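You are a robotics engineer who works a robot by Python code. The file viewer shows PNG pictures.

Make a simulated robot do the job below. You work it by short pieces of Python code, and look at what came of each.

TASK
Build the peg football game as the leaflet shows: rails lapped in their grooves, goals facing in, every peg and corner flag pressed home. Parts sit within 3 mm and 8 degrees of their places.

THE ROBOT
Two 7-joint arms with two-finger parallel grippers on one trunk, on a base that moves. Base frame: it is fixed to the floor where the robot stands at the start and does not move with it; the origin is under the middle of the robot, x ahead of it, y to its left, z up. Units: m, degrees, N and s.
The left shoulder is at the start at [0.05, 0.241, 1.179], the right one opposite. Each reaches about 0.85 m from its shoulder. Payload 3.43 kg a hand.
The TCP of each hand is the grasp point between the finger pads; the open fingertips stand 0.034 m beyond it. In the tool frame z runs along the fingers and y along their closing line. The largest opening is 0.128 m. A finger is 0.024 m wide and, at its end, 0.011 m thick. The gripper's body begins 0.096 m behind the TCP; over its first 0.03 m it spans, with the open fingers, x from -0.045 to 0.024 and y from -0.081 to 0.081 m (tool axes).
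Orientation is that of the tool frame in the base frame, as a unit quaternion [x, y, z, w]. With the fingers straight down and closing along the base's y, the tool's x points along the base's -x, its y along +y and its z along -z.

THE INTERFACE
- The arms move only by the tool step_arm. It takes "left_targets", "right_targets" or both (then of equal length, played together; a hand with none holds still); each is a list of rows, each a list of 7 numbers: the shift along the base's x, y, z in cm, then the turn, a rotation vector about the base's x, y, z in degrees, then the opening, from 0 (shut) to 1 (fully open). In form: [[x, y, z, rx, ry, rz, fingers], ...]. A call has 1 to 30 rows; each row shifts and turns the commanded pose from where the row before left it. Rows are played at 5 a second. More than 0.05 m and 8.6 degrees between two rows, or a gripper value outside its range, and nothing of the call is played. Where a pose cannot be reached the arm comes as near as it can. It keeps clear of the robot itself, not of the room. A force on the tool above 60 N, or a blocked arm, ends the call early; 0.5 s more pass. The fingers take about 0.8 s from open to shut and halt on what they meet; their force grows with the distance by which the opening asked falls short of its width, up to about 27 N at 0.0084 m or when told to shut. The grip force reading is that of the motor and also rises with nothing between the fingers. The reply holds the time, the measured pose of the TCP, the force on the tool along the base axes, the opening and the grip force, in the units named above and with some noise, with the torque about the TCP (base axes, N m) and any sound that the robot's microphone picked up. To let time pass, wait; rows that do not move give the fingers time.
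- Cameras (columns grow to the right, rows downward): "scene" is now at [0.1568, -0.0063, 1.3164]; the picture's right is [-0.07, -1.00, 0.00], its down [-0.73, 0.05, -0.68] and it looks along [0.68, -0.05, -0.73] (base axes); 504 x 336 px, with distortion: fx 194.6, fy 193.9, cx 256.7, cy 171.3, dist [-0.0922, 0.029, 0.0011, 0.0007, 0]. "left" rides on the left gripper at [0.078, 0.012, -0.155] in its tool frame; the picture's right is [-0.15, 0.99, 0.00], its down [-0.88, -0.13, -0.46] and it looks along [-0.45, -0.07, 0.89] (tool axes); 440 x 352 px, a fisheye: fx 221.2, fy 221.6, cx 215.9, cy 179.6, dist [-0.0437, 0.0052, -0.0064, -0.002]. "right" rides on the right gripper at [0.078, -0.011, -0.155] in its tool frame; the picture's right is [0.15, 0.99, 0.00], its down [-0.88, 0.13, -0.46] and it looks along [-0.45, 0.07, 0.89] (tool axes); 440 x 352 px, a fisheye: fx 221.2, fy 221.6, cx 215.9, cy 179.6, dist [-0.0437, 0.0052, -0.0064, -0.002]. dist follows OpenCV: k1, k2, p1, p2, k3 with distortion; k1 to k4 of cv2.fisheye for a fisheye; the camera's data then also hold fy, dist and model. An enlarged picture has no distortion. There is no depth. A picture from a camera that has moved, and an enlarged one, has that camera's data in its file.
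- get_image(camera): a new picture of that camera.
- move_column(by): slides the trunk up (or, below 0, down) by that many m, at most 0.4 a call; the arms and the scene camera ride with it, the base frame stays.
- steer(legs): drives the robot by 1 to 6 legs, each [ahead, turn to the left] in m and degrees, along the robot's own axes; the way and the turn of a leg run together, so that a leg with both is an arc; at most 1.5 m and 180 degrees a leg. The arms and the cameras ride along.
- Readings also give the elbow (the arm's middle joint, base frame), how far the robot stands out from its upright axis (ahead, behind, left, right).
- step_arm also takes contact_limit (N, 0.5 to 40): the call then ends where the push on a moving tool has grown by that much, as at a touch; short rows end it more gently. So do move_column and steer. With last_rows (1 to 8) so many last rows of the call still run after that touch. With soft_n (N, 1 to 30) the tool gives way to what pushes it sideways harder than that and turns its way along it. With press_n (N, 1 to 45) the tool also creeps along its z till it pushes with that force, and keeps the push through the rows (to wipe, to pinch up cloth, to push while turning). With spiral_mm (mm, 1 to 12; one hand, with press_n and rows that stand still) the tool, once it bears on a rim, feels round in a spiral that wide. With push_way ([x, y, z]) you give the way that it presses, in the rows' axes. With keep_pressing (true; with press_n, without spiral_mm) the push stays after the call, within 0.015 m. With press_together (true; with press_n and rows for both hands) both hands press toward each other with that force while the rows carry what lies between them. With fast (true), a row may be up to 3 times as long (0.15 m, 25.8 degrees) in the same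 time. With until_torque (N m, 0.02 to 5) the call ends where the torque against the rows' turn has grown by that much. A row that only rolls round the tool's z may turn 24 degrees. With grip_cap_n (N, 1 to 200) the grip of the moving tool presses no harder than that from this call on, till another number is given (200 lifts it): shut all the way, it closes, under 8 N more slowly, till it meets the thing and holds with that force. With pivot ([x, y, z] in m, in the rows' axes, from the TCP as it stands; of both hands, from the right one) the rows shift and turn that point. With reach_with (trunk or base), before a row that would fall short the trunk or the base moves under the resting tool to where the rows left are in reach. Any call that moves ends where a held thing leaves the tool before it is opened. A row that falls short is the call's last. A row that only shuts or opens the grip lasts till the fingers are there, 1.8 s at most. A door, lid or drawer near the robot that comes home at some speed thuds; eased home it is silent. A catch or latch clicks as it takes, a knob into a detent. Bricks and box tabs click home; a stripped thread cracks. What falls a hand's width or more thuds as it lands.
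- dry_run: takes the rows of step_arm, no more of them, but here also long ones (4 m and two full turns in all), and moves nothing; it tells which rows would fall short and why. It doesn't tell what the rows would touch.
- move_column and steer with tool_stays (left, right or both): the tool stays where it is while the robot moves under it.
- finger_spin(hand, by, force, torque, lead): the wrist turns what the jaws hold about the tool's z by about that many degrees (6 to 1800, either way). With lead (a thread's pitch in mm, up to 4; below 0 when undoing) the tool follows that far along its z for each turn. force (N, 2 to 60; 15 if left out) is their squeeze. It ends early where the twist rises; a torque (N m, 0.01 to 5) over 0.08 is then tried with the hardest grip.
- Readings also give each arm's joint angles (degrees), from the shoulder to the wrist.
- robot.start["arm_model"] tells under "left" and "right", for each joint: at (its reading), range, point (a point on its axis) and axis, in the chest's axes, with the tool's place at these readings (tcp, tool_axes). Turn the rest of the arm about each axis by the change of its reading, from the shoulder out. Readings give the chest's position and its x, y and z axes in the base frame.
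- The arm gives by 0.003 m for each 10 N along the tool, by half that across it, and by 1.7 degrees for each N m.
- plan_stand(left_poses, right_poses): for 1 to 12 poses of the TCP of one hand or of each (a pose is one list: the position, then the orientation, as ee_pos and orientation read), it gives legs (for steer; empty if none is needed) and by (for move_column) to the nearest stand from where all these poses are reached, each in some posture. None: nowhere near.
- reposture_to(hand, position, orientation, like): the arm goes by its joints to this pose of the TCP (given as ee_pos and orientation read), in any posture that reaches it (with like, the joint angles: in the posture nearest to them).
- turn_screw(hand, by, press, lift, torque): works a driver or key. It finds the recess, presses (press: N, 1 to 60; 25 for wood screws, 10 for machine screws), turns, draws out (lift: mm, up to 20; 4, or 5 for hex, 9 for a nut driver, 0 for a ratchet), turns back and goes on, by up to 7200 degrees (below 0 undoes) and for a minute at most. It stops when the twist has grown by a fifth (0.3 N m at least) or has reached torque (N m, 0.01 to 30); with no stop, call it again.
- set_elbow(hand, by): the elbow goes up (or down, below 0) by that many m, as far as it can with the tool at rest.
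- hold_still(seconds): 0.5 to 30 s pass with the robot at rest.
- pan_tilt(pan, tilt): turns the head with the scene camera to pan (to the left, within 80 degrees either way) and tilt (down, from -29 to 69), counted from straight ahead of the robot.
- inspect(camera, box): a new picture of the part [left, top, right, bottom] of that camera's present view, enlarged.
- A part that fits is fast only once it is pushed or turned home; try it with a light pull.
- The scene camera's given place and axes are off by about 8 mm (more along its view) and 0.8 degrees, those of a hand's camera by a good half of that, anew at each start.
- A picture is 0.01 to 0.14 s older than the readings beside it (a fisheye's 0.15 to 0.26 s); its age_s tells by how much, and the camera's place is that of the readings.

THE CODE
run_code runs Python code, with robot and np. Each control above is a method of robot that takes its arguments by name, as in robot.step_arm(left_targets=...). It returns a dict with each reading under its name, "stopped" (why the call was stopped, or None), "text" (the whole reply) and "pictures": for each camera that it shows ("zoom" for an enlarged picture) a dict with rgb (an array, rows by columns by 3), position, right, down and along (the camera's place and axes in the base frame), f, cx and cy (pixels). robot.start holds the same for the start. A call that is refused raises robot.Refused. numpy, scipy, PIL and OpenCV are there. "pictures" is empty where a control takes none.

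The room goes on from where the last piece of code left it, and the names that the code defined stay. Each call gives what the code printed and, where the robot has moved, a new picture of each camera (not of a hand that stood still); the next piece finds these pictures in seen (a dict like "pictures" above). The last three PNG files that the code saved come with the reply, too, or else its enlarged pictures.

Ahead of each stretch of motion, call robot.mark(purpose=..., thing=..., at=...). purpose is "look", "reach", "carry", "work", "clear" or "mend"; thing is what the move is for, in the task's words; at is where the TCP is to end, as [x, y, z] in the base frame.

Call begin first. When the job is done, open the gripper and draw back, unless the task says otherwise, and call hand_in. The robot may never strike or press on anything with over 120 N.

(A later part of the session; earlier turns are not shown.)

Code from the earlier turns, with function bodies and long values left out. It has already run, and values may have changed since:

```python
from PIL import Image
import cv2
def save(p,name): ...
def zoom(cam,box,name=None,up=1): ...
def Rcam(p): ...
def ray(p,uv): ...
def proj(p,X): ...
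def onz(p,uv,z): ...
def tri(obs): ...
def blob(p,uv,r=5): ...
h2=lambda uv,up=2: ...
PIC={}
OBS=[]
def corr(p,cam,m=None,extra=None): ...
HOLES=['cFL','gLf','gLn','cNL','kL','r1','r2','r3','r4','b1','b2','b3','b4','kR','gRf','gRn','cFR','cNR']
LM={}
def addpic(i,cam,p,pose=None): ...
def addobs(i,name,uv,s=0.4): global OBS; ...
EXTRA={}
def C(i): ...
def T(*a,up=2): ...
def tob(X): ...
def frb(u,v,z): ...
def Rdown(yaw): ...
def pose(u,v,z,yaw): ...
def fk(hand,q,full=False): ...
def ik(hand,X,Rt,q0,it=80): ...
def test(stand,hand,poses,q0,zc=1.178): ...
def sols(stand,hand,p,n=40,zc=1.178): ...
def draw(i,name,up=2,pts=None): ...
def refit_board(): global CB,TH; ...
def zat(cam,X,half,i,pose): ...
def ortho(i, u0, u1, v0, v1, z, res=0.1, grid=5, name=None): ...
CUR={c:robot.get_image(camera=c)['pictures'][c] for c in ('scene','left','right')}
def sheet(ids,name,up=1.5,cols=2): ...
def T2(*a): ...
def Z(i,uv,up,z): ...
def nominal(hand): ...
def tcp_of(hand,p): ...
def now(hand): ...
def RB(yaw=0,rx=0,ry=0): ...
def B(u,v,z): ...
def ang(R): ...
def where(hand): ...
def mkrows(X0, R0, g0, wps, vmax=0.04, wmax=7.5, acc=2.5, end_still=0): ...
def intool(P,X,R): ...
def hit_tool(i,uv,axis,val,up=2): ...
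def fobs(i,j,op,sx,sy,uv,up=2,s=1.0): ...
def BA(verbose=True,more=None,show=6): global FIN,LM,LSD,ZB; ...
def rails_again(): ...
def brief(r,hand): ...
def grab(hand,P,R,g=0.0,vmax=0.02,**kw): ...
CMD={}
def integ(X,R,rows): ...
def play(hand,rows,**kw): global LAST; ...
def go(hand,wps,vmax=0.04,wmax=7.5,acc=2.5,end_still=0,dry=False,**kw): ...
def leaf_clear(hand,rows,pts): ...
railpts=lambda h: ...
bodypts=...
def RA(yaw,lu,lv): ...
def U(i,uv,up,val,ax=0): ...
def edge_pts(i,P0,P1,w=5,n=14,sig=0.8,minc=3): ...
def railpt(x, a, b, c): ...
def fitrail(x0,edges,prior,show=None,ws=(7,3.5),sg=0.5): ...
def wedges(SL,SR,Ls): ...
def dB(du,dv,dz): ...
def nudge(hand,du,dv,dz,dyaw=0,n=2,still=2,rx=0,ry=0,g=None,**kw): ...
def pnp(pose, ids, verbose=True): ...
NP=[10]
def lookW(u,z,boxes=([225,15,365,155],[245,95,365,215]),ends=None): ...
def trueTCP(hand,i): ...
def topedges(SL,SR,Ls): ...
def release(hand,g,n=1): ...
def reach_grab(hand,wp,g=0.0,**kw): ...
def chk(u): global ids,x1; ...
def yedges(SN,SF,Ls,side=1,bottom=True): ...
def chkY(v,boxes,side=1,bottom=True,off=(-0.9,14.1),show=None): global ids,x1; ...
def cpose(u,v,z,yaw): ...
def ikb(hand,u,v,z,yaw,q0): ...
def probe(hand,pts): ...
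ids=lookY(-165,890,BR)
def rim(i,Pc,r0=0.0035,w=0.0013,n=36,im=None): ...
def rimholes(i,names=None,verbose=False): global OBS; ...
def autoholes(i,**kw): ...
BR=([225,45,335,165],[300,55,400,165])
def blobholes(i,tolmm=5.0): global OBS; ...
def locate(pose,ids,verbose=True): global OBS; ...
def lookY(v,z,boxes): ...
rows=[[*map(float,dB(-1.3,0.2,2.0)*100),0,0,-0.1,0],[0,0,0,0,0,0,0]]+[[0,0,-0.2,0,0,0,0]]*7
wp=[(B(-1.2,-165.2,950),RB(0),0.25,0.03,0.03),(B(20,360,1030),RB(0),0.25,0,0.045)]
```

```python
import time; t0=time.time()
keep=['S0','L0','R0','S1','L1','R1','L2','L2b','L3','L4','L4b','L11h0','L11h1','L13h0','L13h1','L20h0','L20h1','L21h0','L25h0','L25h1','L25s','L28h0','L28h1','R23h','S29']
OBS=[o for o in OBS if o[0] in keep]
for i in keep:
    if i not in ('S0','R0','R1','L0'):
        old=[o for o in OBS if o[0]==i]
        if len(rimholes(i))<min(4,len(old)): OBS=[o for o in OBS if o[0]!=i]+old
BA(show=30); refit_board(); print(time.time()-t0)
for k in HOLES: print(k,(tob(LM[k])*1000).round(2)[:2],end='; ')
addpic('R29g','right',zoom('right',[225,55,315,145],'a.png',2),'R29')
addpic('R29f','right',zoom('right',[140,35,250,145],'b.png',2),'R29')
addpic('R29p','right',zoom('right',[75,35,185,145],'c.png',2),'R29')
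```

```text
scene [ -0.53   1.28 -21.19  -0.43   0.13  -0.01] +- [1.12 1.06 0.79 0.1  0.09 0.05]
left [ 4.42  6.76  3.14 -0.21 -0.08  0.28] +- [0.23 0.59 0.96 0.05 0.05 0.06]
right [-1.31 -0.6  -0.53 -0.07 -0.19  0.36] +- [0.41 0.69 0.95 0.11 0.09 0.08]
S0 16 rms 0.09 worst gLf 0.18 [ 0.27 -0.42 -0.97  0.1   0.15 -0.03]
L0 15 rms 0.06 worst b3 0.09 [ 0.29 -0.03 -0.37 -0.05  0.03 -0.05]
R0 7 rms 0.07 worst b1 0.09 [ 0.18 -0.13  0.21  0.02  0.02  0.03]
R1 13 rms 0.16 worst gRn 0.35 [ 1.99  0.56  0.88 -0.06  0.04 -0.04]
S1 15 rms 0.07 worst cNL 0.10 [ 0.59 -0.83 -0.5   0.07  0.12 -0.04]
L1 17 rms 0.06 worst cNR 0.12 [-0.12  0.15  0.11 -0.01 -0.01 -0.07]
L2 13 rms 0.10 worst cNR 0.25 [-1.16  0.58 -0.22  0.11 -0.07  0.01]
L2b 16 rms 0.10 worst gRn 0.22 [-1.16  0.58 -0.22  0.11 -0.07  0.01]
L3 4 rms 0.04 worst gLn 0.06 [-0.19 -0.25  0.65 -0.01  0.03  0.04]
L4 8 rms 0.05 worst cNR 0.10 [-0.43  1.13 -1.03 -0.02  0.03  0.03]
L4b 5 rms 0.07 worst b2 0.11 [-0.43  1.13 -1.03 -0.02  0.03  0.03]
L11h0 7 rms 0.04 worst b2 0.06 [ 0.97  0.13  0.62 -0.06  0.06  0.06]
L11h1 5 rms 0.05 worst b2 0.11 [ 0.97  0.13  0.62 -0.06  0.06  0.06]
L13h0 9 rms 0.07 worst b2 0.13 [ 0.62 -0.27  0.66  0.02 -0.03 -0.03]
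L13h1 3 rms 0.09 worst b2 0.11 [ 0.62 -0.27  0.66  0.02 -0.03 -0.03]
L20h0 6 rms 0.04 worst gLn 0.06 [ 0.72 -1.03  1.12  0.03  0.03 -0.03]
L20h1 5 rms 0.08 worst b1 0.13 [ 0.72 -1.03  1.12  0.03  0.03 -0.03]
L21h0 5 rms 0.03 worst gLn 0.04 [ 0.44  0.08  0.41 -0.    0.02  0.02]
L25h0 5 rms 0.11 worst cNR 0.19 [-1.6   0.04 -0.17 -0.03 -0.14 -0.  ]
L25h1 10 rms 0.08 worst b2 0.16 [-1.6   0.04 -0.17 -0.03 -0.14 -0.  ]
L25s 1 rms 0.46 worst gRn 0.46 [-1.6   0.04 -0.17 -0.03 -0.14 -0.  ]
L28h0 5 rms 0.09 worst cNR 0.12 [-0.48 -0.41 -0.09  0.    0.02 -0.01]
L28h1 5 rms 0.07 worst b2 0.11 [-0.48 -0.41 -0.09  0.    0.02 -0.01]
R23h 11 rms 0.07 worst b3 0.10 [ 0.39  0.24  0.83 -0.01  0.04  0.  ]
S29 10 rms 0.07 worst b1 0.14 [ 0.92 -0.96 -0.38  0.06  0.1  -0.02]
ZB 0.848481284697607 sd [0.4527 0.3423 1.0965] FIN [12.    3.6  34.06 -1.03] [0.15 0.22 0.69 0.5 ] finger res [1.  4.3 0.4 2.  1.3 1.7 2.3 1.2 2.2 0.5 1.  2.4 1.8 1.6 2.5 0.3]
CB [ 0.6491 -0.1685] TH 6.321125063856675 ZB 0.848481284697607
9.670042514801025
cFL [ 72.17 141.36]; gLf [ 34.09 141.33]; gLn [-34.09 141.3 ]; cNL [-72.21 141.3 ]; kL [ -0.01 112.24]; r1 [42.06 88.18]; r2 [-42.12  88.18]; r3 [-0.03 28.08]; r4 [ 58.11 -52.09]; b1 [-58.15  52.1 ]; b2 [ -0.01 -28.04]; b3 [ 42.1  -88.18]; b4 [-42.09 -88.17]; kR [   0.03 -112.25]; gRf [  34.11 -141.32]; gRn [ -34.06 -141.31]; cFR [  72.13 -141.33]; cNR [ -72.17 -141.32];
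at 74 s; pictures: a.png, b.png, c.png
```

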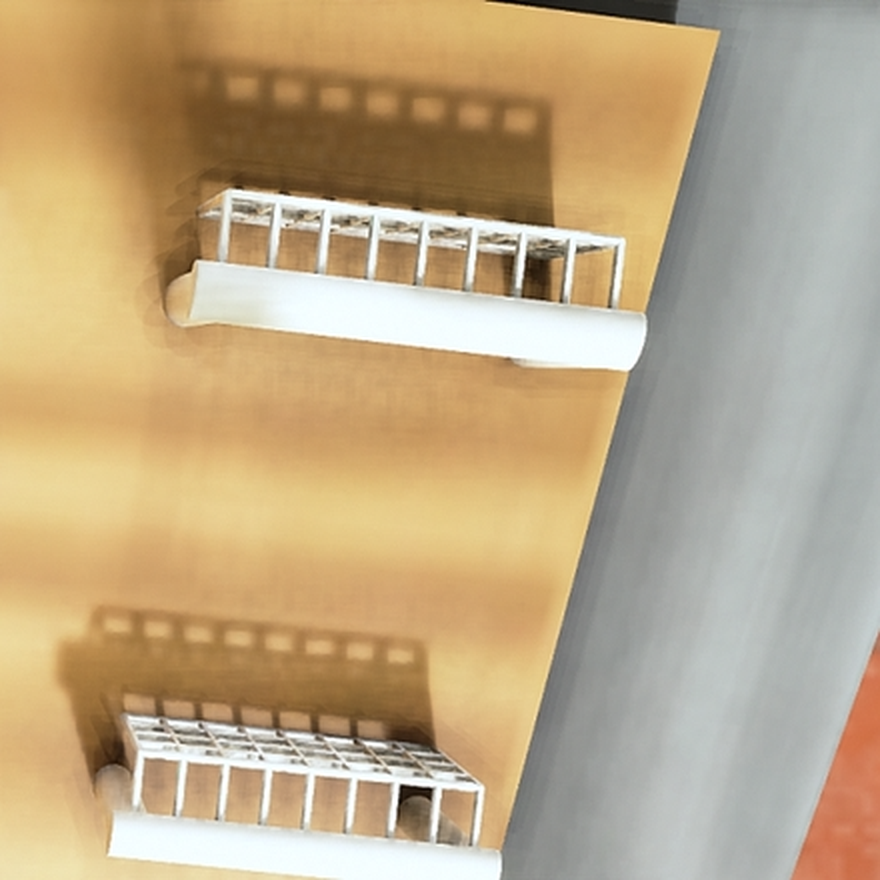

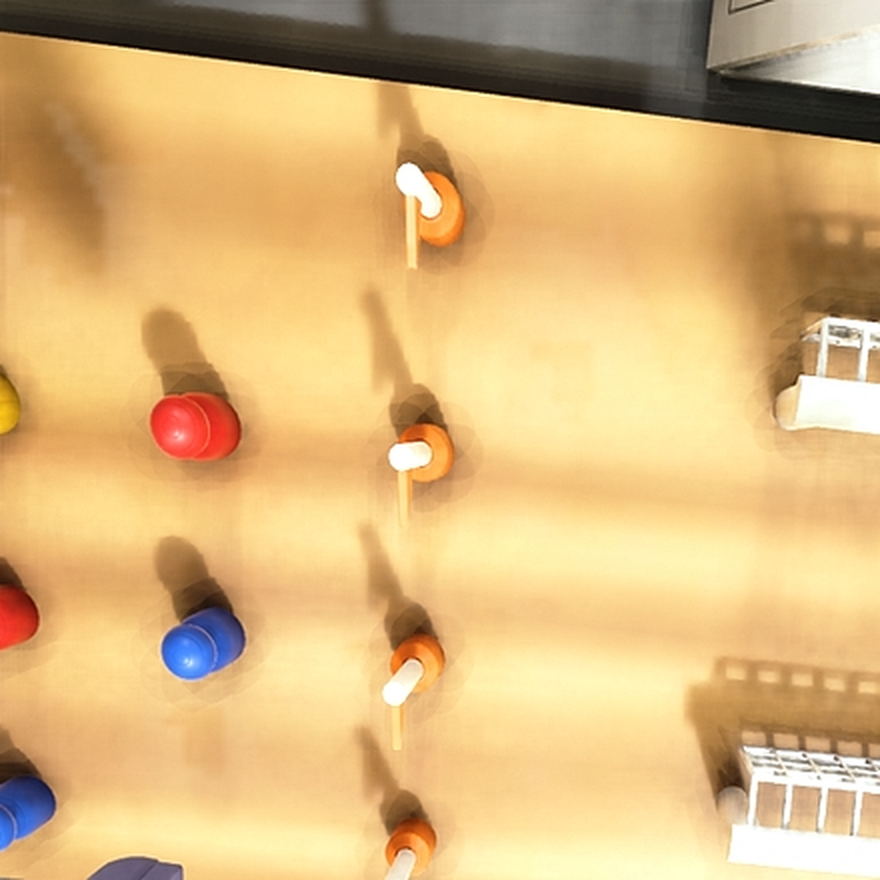

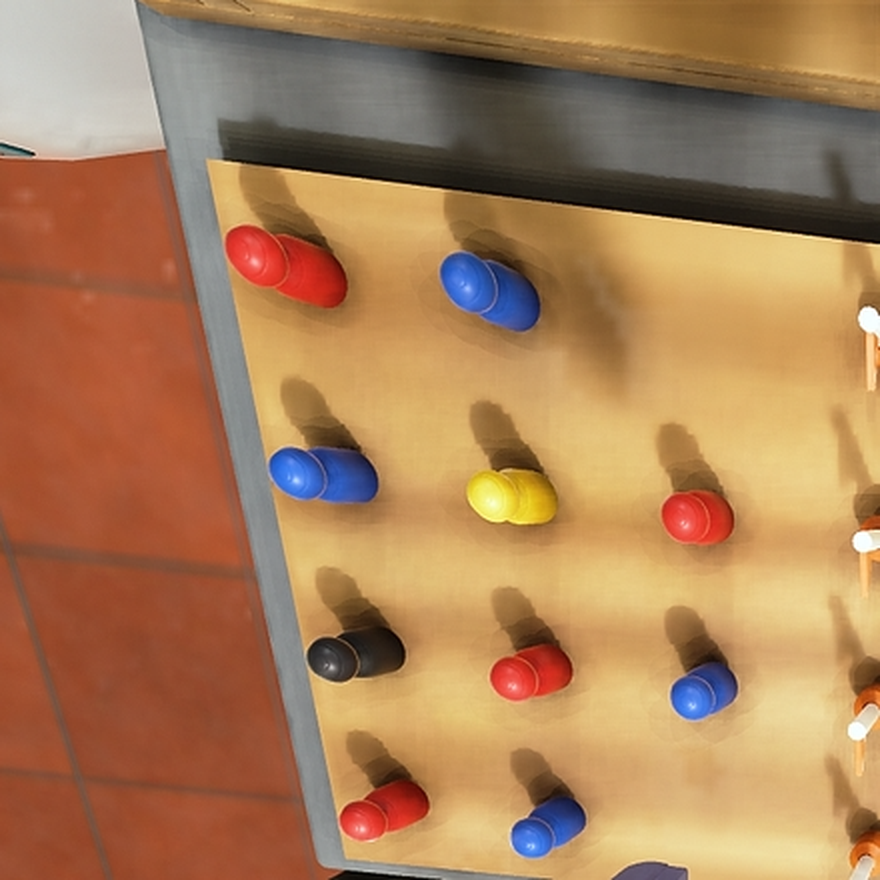

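```python
locate('S23',['S23'])
def ao(n,*a,s=1.0):
    for i,uv in a: addobs(i,n,h2(uv),s)
ao('rkNL',('S1p',(272,611)),('R1p',(804,195)),('R29p',(207,159)),s=.6); ao('rkFL',('R23g',(847,660)),('R29g',(719,31)),s=.6); ao('rkNR',('S1p',(859,567)),('R1p',(87,74)),s=.6)
for n,a,b,c in (('redA',(342,489),(722,288),(251,252)),('blueA',(493,480),(535,257),(293,471)),('black',(645,469),(349,228),(331,659)),('redB',(792,459),(157,195),(362,819)),('blueB',(276,331),(666,493),(464,279)),('yellow',(418,323),(494,468),(491,494)),('redC',(556,315),(321,440),(515,676)),('blueC',(694,305),(142,413),(534,834)),('redD',(351,187),(459,650),(686,516)),('blueD',(481,179),(295,627),(694,694))):
    ao(n,('S1p',a),('R1p',b),('R29p',c))
ao('F1',('S1p',(187,40)),('R1g',(739,255)),('R29f',(408,179)),('R23f',(783,595)),s=.7);ao('F2',('S1p',(314,33)),('R1g',(529,226)),('R29f',(401,457)),('R23f',(451,552)),s=.7);ao('F3',('S1p',(441,26)),('R1g',(314,199)),('R29f',(394,692)),('R23f',(112,508)),s=.7);ao('F4',('S1p',(564,20)),('R1g',(96,169)),s=.7)
ao('G1tn',('S23g',(264,425)),('R23g',(774,396)),('R29g',(228,191)));ao('G1tf',('S23g',(168,209)),('R23g',(702,695)),('R29g',(623,241)))
ao('G2tn',('S23g',(694,404)),('R23g',(217,330)),('R29g',(141,753)));ao('G2tf',('S23g',(571,190)),('R23g',(181,637)),('R29g',(482,785)))
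ao('G1cn',('S23g',(347,418)),('R23g',(693,386)));ao('G2cn',('S23g',(784,397)),('R23g',(125,318)))
BA(show=9); refit_board()
RK=[k for k in LM if k not in HOLES]
for k in RK: print(k,(tob(LM[k])*1000-[0,0,ZB*1000]).round(1),(LSD[k]*1000).round(1))
X,R=trueTCP('right','R29g'); print(tob(X)*1000,ang(R),where('right'))
```

```text
S23 16 extra [ 0.59 -0.89 -0.45  0.07  0.12 -0.04] rms 0.29
scene [ -0.5    1.57 -21.16  -0.39   0.14  -0.02] +- [0.94 0.96 0.76 0.09 0.08 0.05]
left [ 4.42  6.73  3.27 -0.21 -0.08  0.27] +- [0.23 0.56 0.94 0.05 0.05 0.06]
right [-1.25 -0.76 -0.34 -0.11 -0.2   0.37] +- [0.37 0.65 0.92 0.1  0.08 0.07]
S1p 16 rms 0.56 worst blueC 0.83 [ 0.75 -0.73 -0.37  0.06  0.09 -0.03]
R1p 12 rms 0.71 worst blueA 1.22 [ 2.13  0.37  0.56 -0.04  0.03 -0.02]
R29p 11 rms 0.60 worst blueD 1.01 [ 0.58  0.2   0.3  -0.05 -0.   -0.02]
R23g 7 rms 0.41 worst G1tf 0.78 [0.43 0.1  1.14 0.01 0.09 0.02]
R29g 5 rms 0.67 worst G2tn 1.10 [ 0.58  0.2   0.3  -0.05 -0.   -0.02]
R1g 4 rms 0.40 worst F1 0.67 [ 2.13  0.37  0.56 -0.04  0.03 -0.02]
R29f 3 rms 0.39 worst F2 0.55 [ 0.58  0.2   0.3  -0.05 -0.   -0.02]
R23f 3 rms 0.21 worst F2 0.29 [0.43 0.1  1.14 0.01 0.09 0.02]
S23g 6 rms 0.58 worst G1tf 1.03 [ 0.3  -0.54 -0.48  0.09  0.13 -0.05]
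ZB 0.8484568775659366 sd [0.4193 0.3215 1.0653] FIN [11.99  3.55 34.05 -1.03] [0.15 0.22 0.69 0.45] finger res [1.3 4.3 0.4 2.  1.5 1.9 2.4 1.3 2.1 0.7 1.  2.4 1.8 1.6 2.5 0.3]
CB [ 0.649  -0.1684] TH 6.3271038071701735 ZB 0.8484568775659366
F1 [  76.  -245.5   45.3] [0.5 0.4 1.1]
F2 [  76.1 -293.4   45. ] [0.5 0.5 1.2]
F3 [  76.1 -341.5   45.2] [0.6 0.5 1.2]
F4 [  76.7 -389.9   43.4] [0.8 0.7 1.5]
G1cn [ 157.4 -274.6   37.7] [0.8 0.5 1.3]
G1tf [ 229.5 -259.3   32.4] [0.8 0.5 1.3]
G1tn [ 161.1 -259.3   32.6] [0.7 0.5 1.2]
G2cn [ 156.9 -369.5   38.2] [0.9 0.6 1.4]
G2tf [ 229.5 -354.4   32.3] [0.9 0.6 1.3]
G2tn [ 161.6 -354.6   32.1] [0.7 0.6 1.3]
black [ -80.6 -341.4   23.5] [0.6 0.6 1.3]
blueA [ -80.9 -293.2   23.4] [0.6 0.6 1.3]
blueB [ -28.8 -245.2   23.7] [0.6 0.5 1.3]
blueC [ -28.4 -389.3   22. ] [0.7 0.7 1.4]
blueD [  24.  -341.1   22.2] [0.7 0.6 1.4]
redA [ -80.8 -245.    24.2] [0.6 0.5 1.3]
redB [ -80.8 -389.2   23. ] [0.6 0.7 1.4]
redC [ -28.6 -341.1   22. ] [0.6 0.6 1.4]
redD [  23.9 -293.2   22.5] [0.6 0.6 1.4]
rkFL [ 250.1 -222.6   -4. ] [1.  0.6 1.6]
rkNL [-105.5 -222.5   -4.1] [0.5 0.5 1.2]
rkNR [-105.4 -412.7   -4.7] [0.6 0.7 1.4]
yellow [ -28.6 -293.4   23.2] [0.6 0.6 1.3]
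[ 127.9655 -361.2452 1039.2078] [-92.05  -0.2   -0.09] (array([ 127.35, -360.85, 1039.32]), array([-92.06,  -0.2 ,  -0.03]))
at 74 s; pictures: none, as the robot has not moved
```

```python
def H(u,v,h): return B(u,v,ZB*1000+h)
def rel(X): return (tob(X)*1000-[0,0,ZB*1000]).round(2)
CMD['right']=(B(127.7,-361,1039.3),RA(-92.05,-0.1,0))
wp=[(H(195.4,-274.5,115),RB(-90),0.74,0.03,0.035),(H(195.4,-274.5,50),RB(-90),0.74,0,0.022)]
rows=go('right',wp,dry=True); print(leaf_clear('right',rows,bodypts))
robot.mark(purpose='reach',thing='first goal',at=list(H(195.4,-274.5,50)))
r=go('right',wp,end_still=1)
CUR['scene']=robot.get_image(camera='scene')['pictures']['scene']
addpic('R30','right',zoom('right',[145,95,295,245],'a.png',2),'R30')
addpic('S30g','scene',zoom('scene',[296,140,366,187],'b.png',2),'S30')
```

```text
9 rows every row is in reach
21.490460172903763
right t 76.6 [ 195.94 -273.29  900.01] [-90.22  -0.19  -0.11] F [0.0, -0.5, 0.2] T [0.02, -0.01, 0.0] open 0.0954 grip 0.2 q [93, 33, -105, 63, -82, 79, -62] | stop: None []
  meas-cmd [0.54 1.21 1.56] [-0.22 -0.19 -0.11]
at 77 s; pictures: scene, right, a.png, b.png
```

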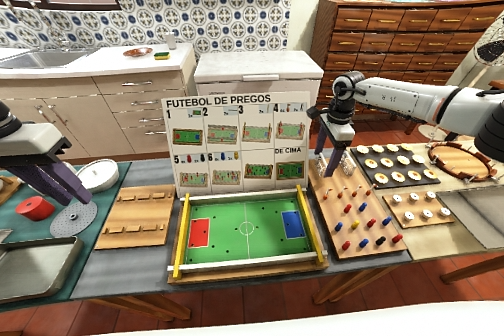

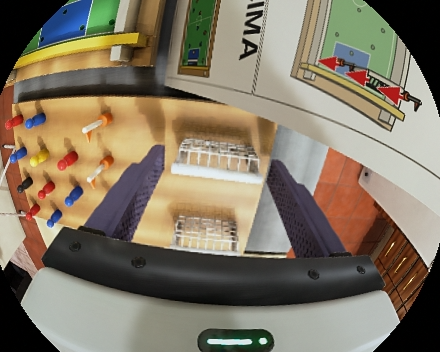

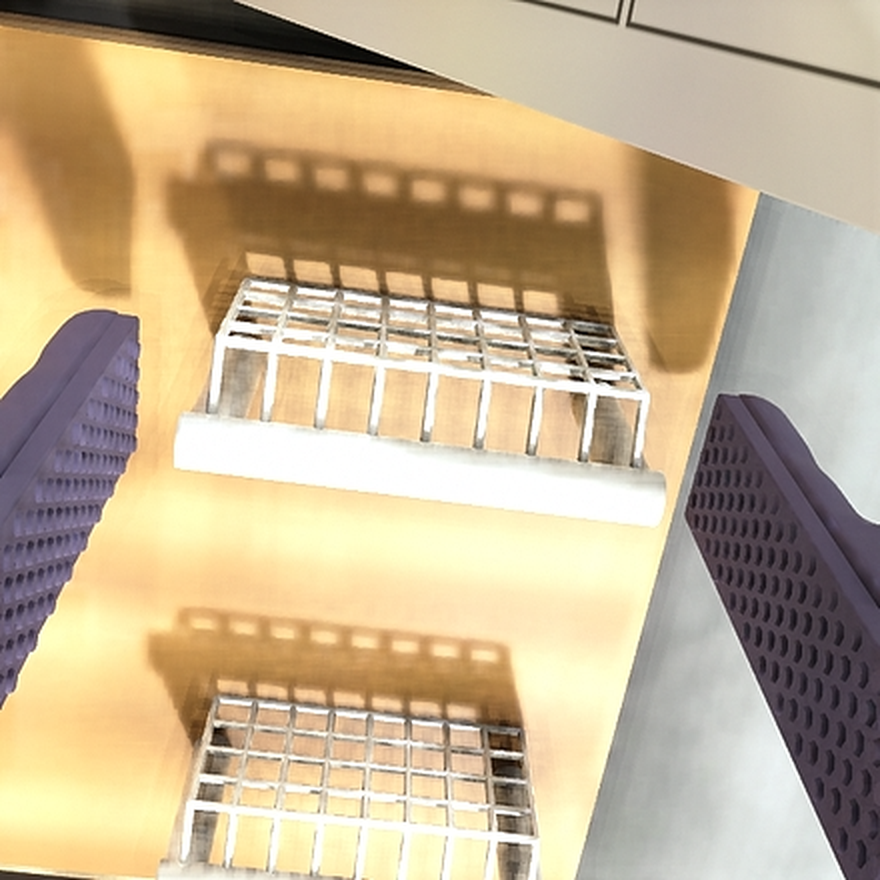

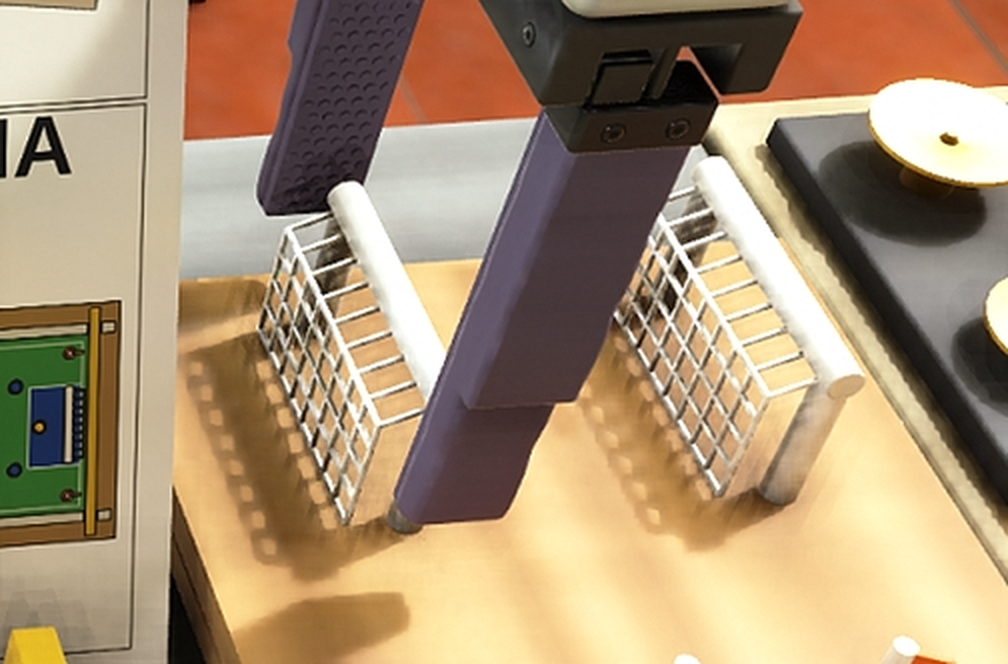

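```python
print([hit_tool('R30',uv,2,13) for uv in ((178,441),(660,499))], [hit_tool('R30',uv,2,34) for uv in ((138,317),(719,395))], [hit_tool('R30',uv,2,18.6) for uv in ((220,338),(645,394))])
```

```text
[array([ -0.95, -39.29,  13.  ]), array([-0.39, 38.42, 13.  ])] [array([ 11.07, -50.35,  34.  ]), array([10.97, 50.24, 34.  ])] [array([ 14.96, -34.52,  18.6 ]), array([15.03, 33.33, 18.6 ])]
at 77 s; pictures: none, as the robot has not moved
```

```python
r=play('right',[[0,0,0,0,0,0,0.45]])
assert 0.07<r['right_opening']<0.08
CMD['right']=(H(195.6,-274,50.7),RA(-90.1,-0.1,-0.05))
robot.mark(purpose='carry',thing='first goal, to the red end',at=list(H(0,141.3,55)))
r=go('right',[(H(195.6,-274,68),RB(-90),0.45,0)],vmax=0.008,acc=1.5)
CUR['scene']=robot.get_image(camera='scene')['pictures']['scene']
addpic('R31','right',zoom('right',[160,105,270,215],'a.png',2),'R31')
addpic('S31g','scene',zoom('scene',[302,146,358,183],'b.png',2),'S31')
```

```text
right t 77.4 [ 195.96 -273.28  899.91] [-90.22  -0.18  -0.11] F [0.3, -0.5, -0.4] T [-0.01, 0.01, 0.0] open 0.0761 grip 27.3 q [93, 33, -105, 63, -82, 79, -62] | stop: None []
  meas-cmd [0.56 1.22 1.45] [-0.22 -0.18 -0.11]
right t 78.6 [ 195.86 -274.64  916.31] [-89.84  -0.05  -0.09] F [-0.1, -1.1, -0.3] T [0.0, 0.0, -0.02] open 0.0761 grip 27.2 q [95, 33, -105, 64, -81, 81, -62] | stop: None []
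  meas-cmd [ 0.26 -0.64 -0.15] [ 0.16 -0.05 -0.09]
at 79 s; pictures: scene, right, a.png, b.png
```

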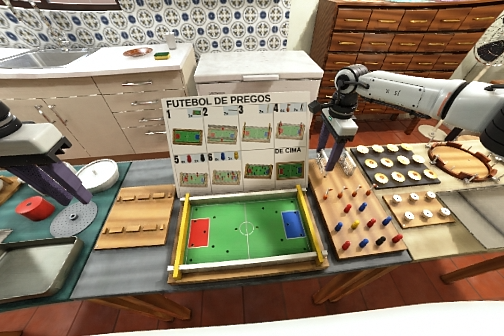

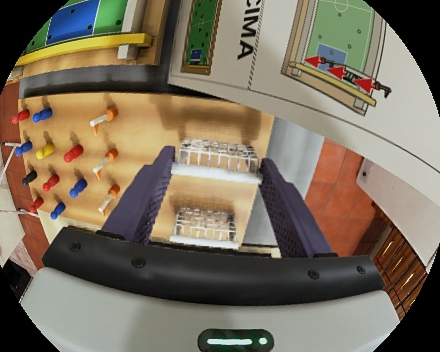

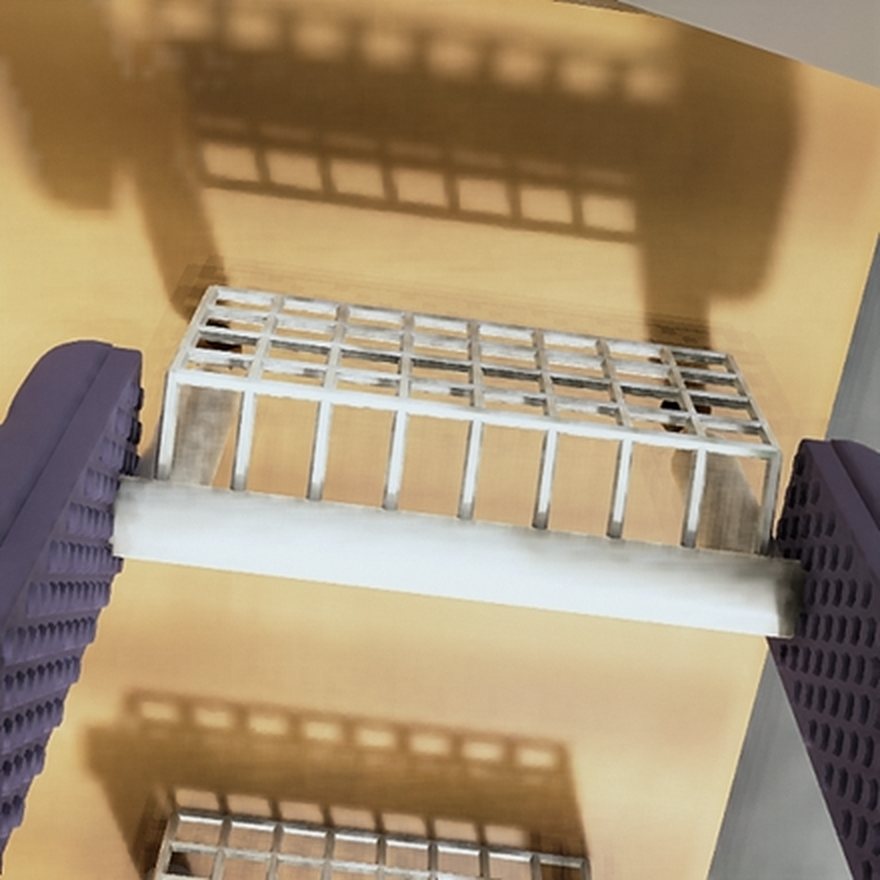

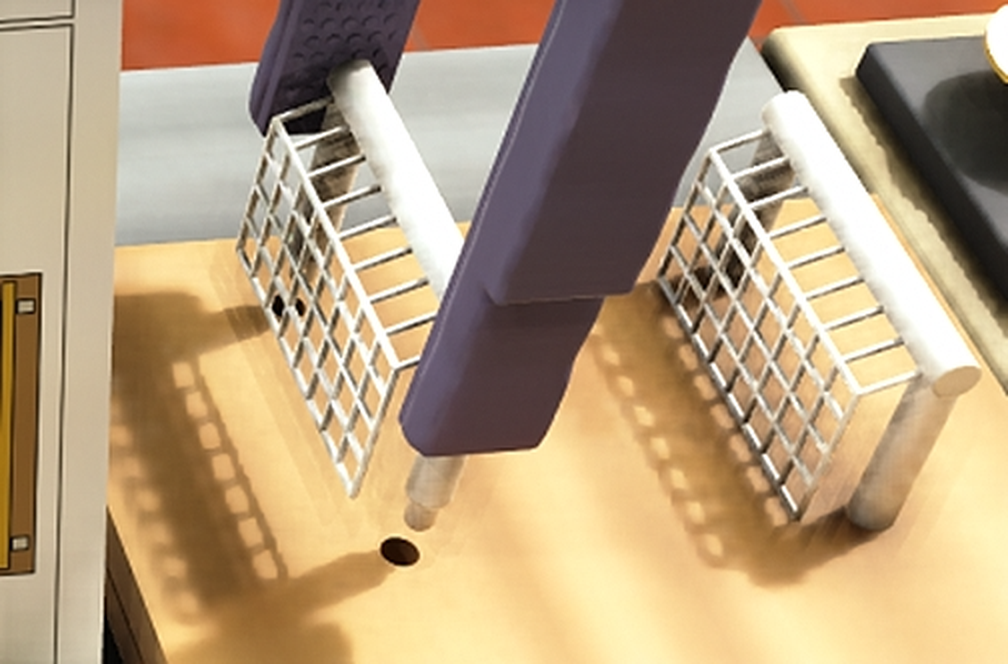

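```python
EXTRA['S31']=EXTRA['S29']
h=onz(C('S31g'),h2((399,551)),ZB-0.0043)[0]; print('hole',rel(h))
for uv in ((419,520),(428,497)): print(U('S31g',uv,2,rel(h)[0])-[0,0,ZB*1000])
wp=[(H(195.6,-274,122),RB(-90),0.45,0.02,0.025),(H(60,-250,125),RB(-90),0.45,0.05),(H(0,141.3,112),RB(-90),0.45,0.025,0.045),(H(0,141.3,68),RB(-90),0.45,0,0.018)]
rows=go('right',wp,dry=True)
goalpts=np.array([[x,y,z] for x in (-.012,.018) for y in (-.06,0,.06) for z in (-0.05,0,0.035,.065)])
print(leaf_clear('right',rows,bodypts),leaf_clear('right',rows,goalpts))
r=go('right',wp,end_still=2)
CUR['scene']=robot.get_image(camera='scene')['pictures']['scene']
addpic('R32','right',zoom('right',[160,105,270,215],'a.png',2),'R32')
```

```text
hole [ 161.16 -275.48   -4.3 ]
[ 161.16   -277.05      4.5331]
[ 161.16   -277.02     11.1131]
18 rows every row is in reach
32.000878701412155 30.451789526089144
right t 82.7 [ -0.98 142.4  915.37] [-89.82  -0.01   0.02] F [-0.3, -0.3, 0.3] T [0.03, -0.03, -0.04] open 0.0761 grip 27.5 q [97, -14, -103, 75, -80, 78, -5] | stop: None []
  meas-cmd [-0.98  1.1  -1.09] [ 0.18 -0.01  0.02]
at 83 s; pictures: scene, right, a.png
```

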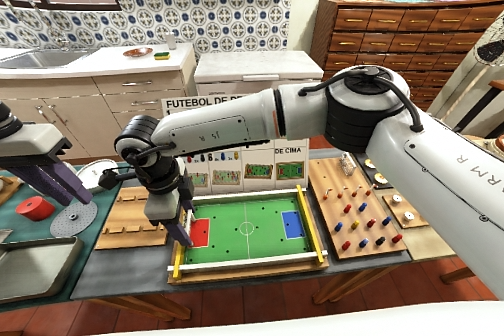

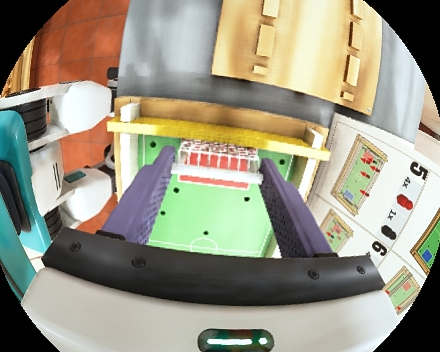

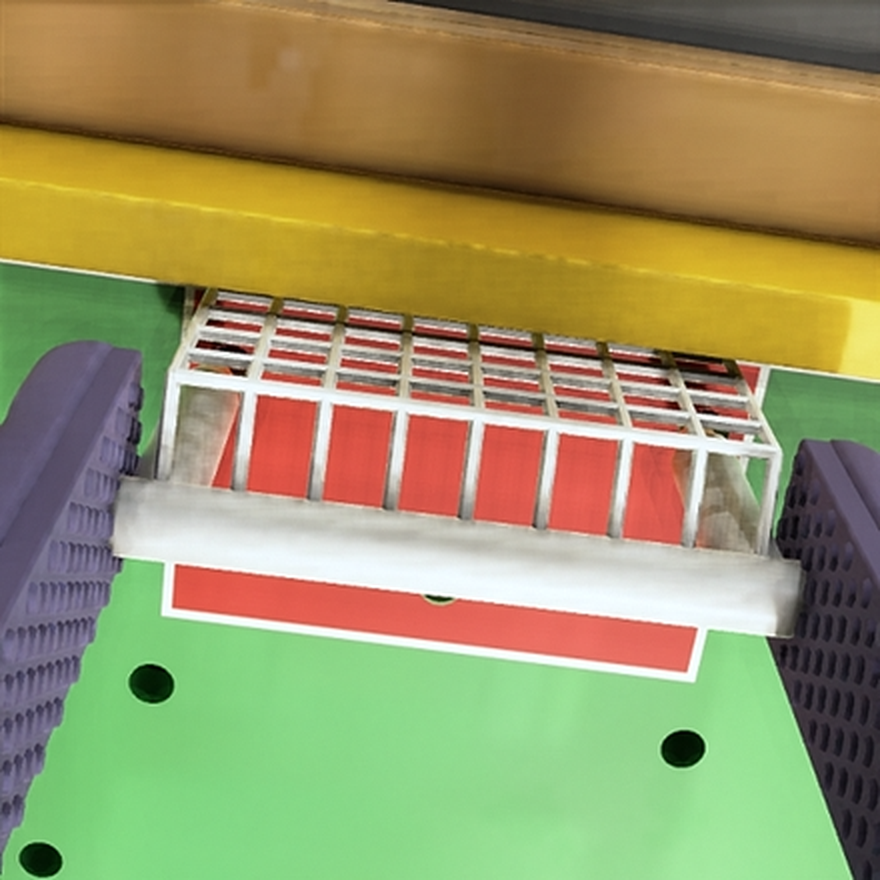

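```python
addpic('R32a','right',zoom('right',[140,130,220,210]),'R32');addpic('R32b','right',zoom('right',[225,130,305,210]),'R32');addpic('R32c','right',zoom('right',[155,175,265,250]),'R32')
locate('R32',['R32','R32a','R32b','R32c']); print([(o[0],o[1]) for o in OBS if o[0].startswith('R32')])
X,R=trueTCP('right','R32'); print(rel(X),ang(R))
addpic('S32','scene',zoom('scene',[162,185,332,285]),'S32'); locate('S32',['S32'])
zat('scene',H(0,141,15),30,'S32g','S32'); draw('S32g','a.png',3,[H(34.1,141.3,0),H(-34.1,141.3,0)])
addpic('L32g','left',zoom('left',[50,95,125,175],'b.png',2),'L32')
```

```text
R32 10 extra [-0.25 -0.22 -0.72 -0.01 -0.04  0.06] rms 0.45
[('R32', 'r1'), ('R32', 'r2'), ('R32a', 'cNL'), ('R32a', 'r2'), ('R32b', 'cFL'), ('R32b', 'r1'), ('R32c', 'r1'), ('R32c', 'r2'), ('R32c', 'r3'), ('R32c', 'b1')]
[ -1.44 142.84  67.46] [-89.89  -0.03   0.02]
S32 10 extra [ 0.65 -0.89 -0.31  0.05  0.11 -0.02] rms 0.23
at 83 s; pictures: a.png, b.png
```

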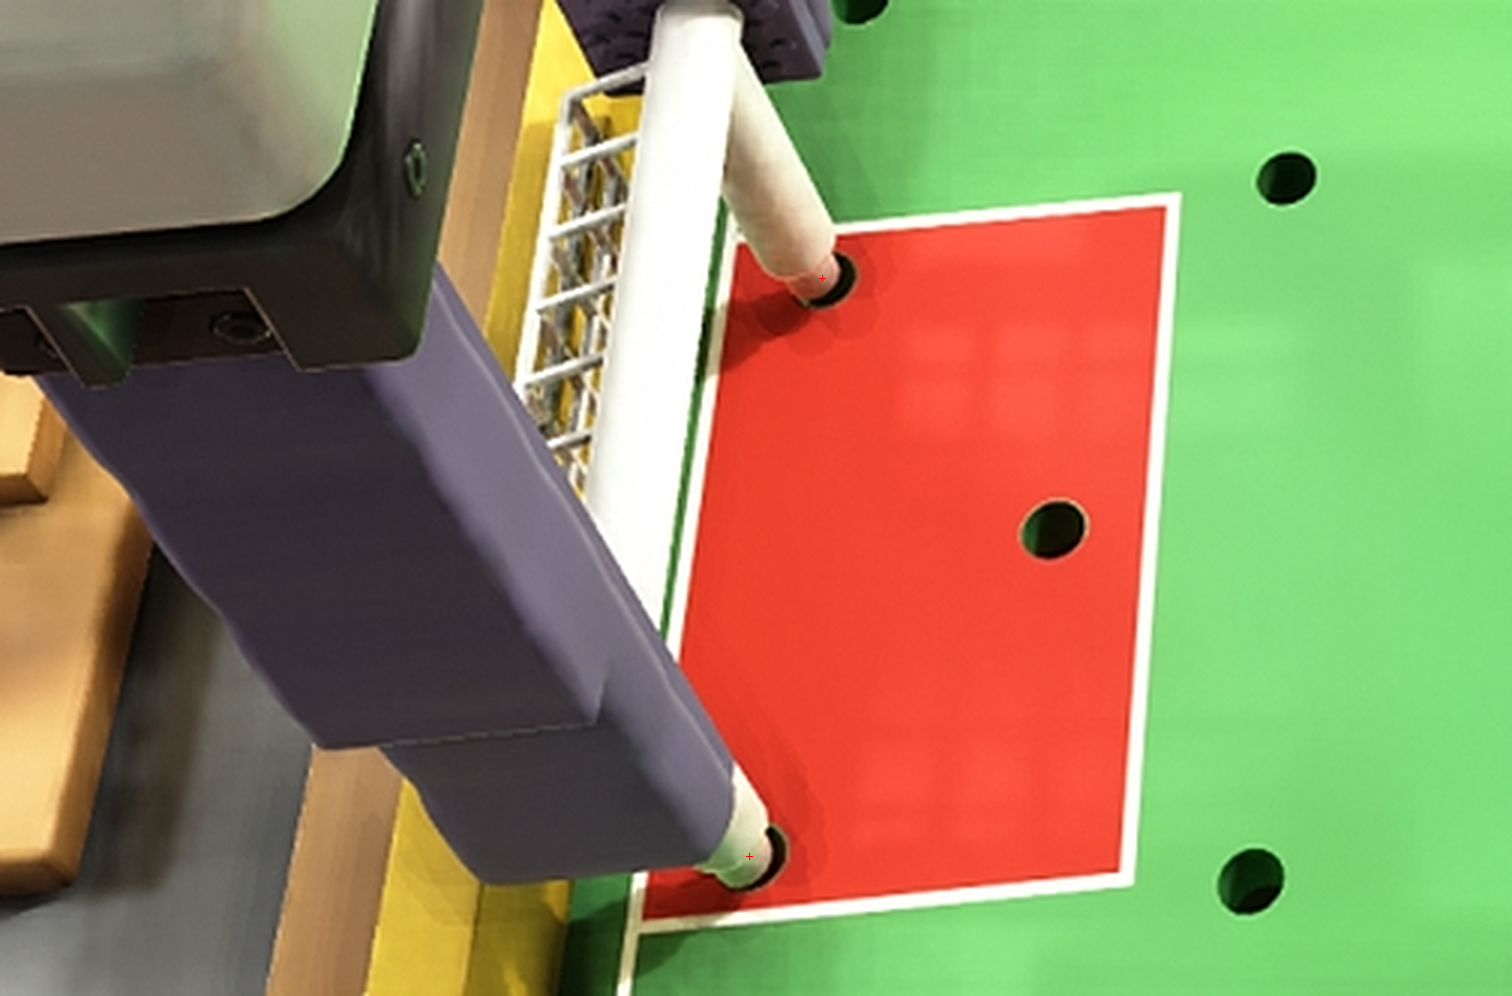

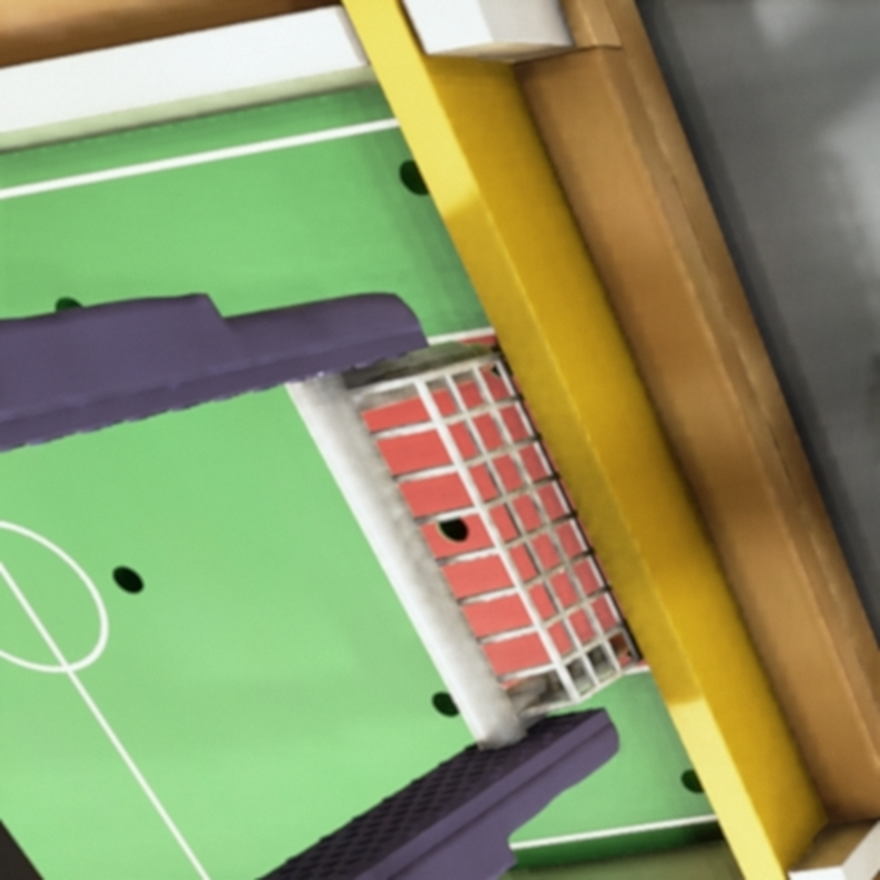

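```python
Z0=np.array([0,0,ZB*1000])
print(U('S32g',(815,274),3,32.66)-Z0,U('S32g',(742,860),3,-35.54)-Z0,U('S32g',(796,245),3,32.66)-Z0)
def circ(P,r,n=40): a=np.linspace(0,2*np.pi,n); return P+r/1000*np.c_[np.cos(a),np.sin(a),0*a]
def overlay(i,curves,name,up=3,box=None):
    p=PIC[i][1]; im=np.array(Image.fromarray(p['rgb']).resize((p['rgb'].shape[1]*up,p['rgb'].shape[0]*up),Image.LANCZOS)); q=C(i)
    for c in curves: cv2.polylines(im,[np.round(((proj(q,c)+.5)*up-.5)*16).astype(np.int32)],False,(0,255,255),1,cv2.LINE_AA,4)
    if box: im=im[box[1]:box[3],box[0]:box[2]]
    if name: Image.fromarray(im).save(name)
    return im
cs=[]
for y in (-34.1,34.1):
    for z,rr in ((55,4.2),(62,3),(64,2.2),(20,4.2)): cs.append(circ(X+R.apply(np.array([-0.7,y,z])/1000),rr))
a=overlay('S32g',cs,None,6,(1400,250,1900,750)); b=overlay('S32g',cs,None,6,(1250,1400,1750,1900)); Image.fromarray(np.hstack([a,b])).save('a.png')
```

```text
[ 32.66   141.08     3.6731] [-35.54   141.23     2.5531] [ 32.66   141.64    10.6031]
at 83 s; pictures: a.png
```

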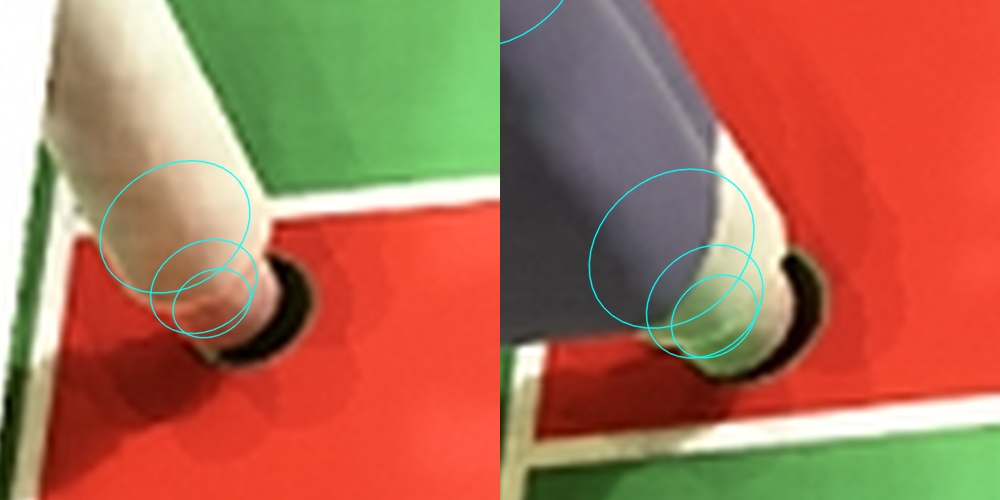

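```python
rows=[[*map(float,dB(1.5,0.2,0)*100),0,0,-0.1,0.45],[0,0,0,0,0,0,0.45]]+[[0,0,-0.2,0,0,0,0.45]]*8
r=play('right',rows,contact_limit=8)
def lookR(boxes,verbose=True):
    NP[0]=max(NP[0],32)+1; k='R%d'%NP[0]; ids=[]
    for j,b in enumerate(boxes): addpic(k+'_%d'%j,'right',zoom('right',b),k); ids.append(k+'_%d'%j)
    locate(k,ids,verbose); X,R=trueTCP('right',ids[0]); print('true',rel(X),ang(R)); return ids,X,R
def lookS(P,half=30):
    k='S%d'%NP[0]; CUR['scene']=robot.get_image(camera='scene')['pictures']['scene']
    addpic(k,'scene',zoom('scene',[162,185,332,285]),k); locate(k,[k],False)
    if k not in EXTRA: EXTRA[k]=EXTRA['S32']
    zat('scene',P,half,k+'z',k); return k+'z'
GB=([160,105,270,215],[140,130,220,210],[225,130,305,210],[155,175,265,250])
rid,X,R=lookR(GB); s=lookS(H(0,141,15)); draw(s,'a.png',3)
```

```text
right t 85.5 [  2.33 142.84 904.16] [-89.96  -0.26   0.07] F [-2.3, -0.2, 0.5] T [0.08, 0.09, -0.09] open 0.0761 grip 26.9 q [95, -14, -104, 74, -80, 77, -5] | stop: stopped in row 10 (right hand): the force on the tool changed by as much as was asked; the commanded pose now lies on the row's line, as far along as the tool got ["stopped in row 10 (right hand): the force on the tool changed by as much as was asked; the commanded pose now lies on the row's line, as far along as the tool got"]
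  (command re-read)
R33 13 extra [-1.   -0.03  0.55  0.05  0.    0.05] rms 0.51
true [  1.37 142.61  55.13] [-89.99  -0.24   0.12]
at 86 s; pictures: scene, right, a.png
```

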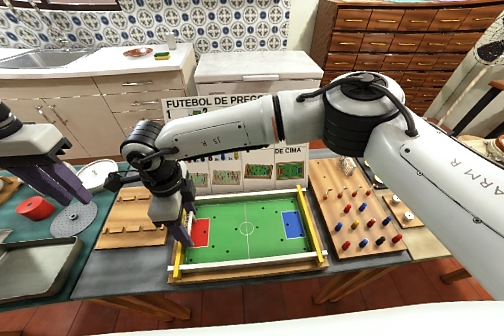

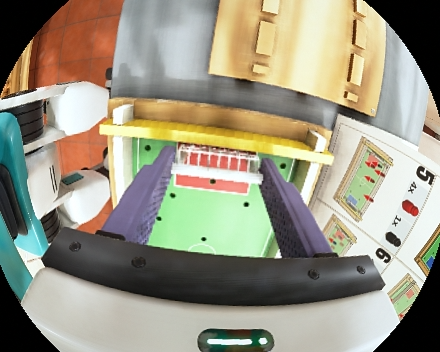

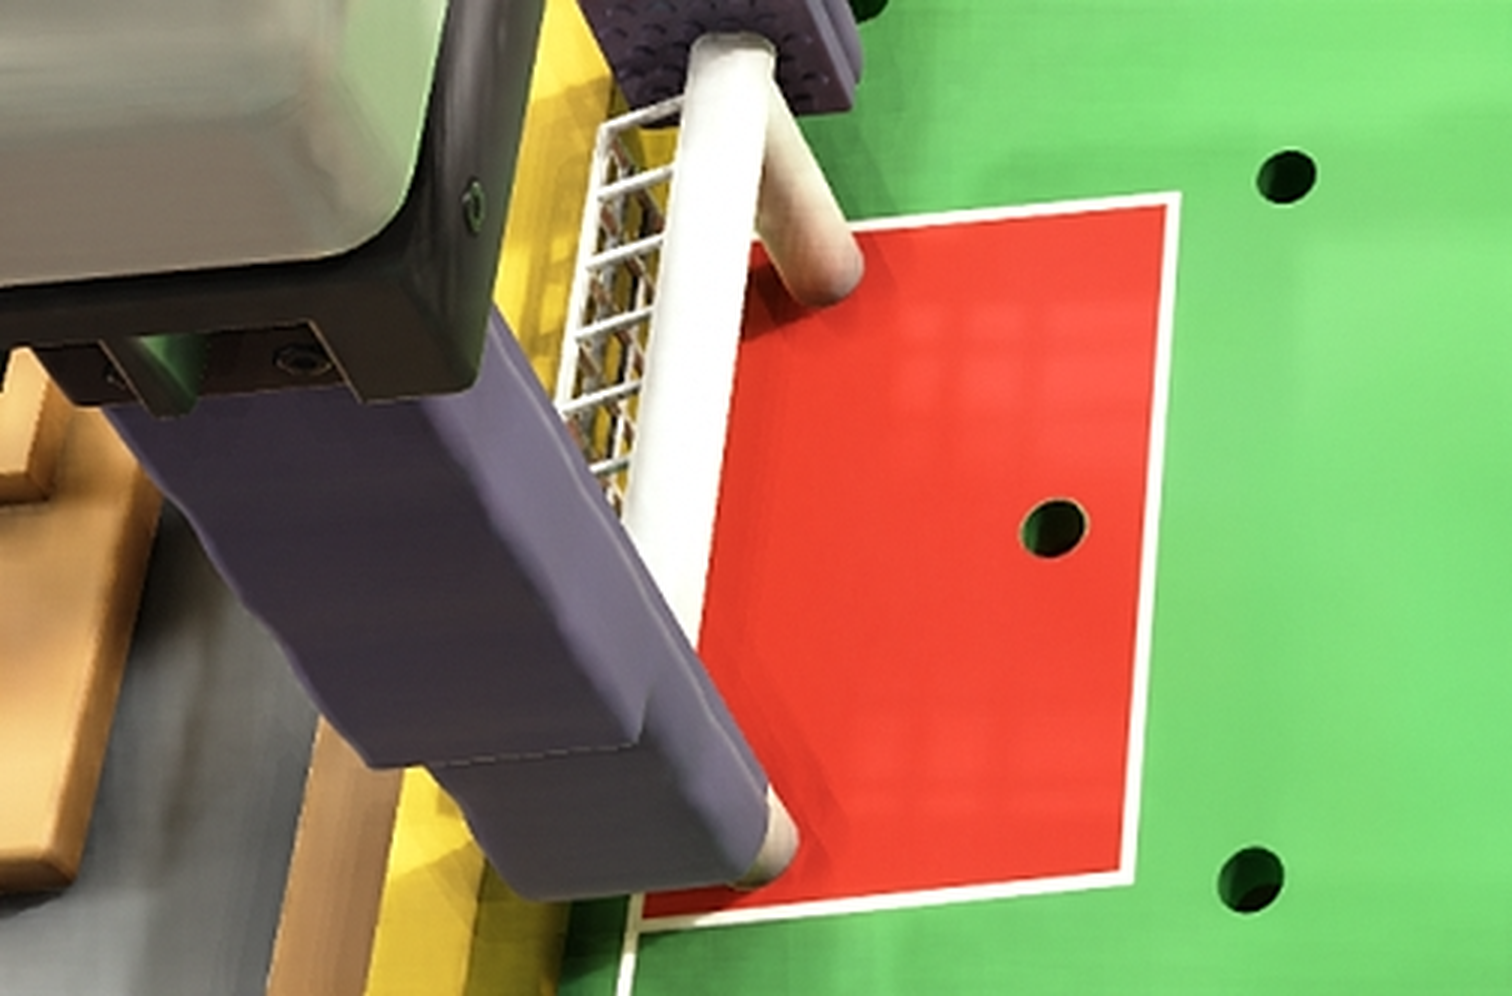

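```python
robot.mark(purpose='work',thing='press the first goal home',at=list(H(0,141.3,55)))
r=nudge('right',-1.0,0,0,n=1,still=3,press_n=18)
rid,X,R=lookR(GB); s=lookS(H(0,141,15))
cs=[circ(H(u,141.3,0),4.2) for u in (34.1,-34.1)]
a=overlay(s,cs,None,6,(1400,250,1900,750)); b=overlay(s,cs,None,6,(1250,1400,1750,1900)); Image.fromarray(np.hstack([a,b])).save('a.png'); draw(rid[0],'b.png')
```

```text
right t 86.5 [  2.12 143.12 904.65] [-89.94  -0.04   0.25] F [-1.6, 0.3, 17.5] T [-0.02, 0.14, -0.02] open 0.0761 grip 27.1 q [95, -14, -104, 74, -81, 77, -5] | stop: None []
  (command re-read)
R34 13 extra [-0.93  0.28  1.33  0.1  -0.03  0.02] rms 0.47
true [  1.19 142.39  55.  ] [-89.97  -0.08   0.34]
at 87 s; pictures: scene, a.png, b.png
```

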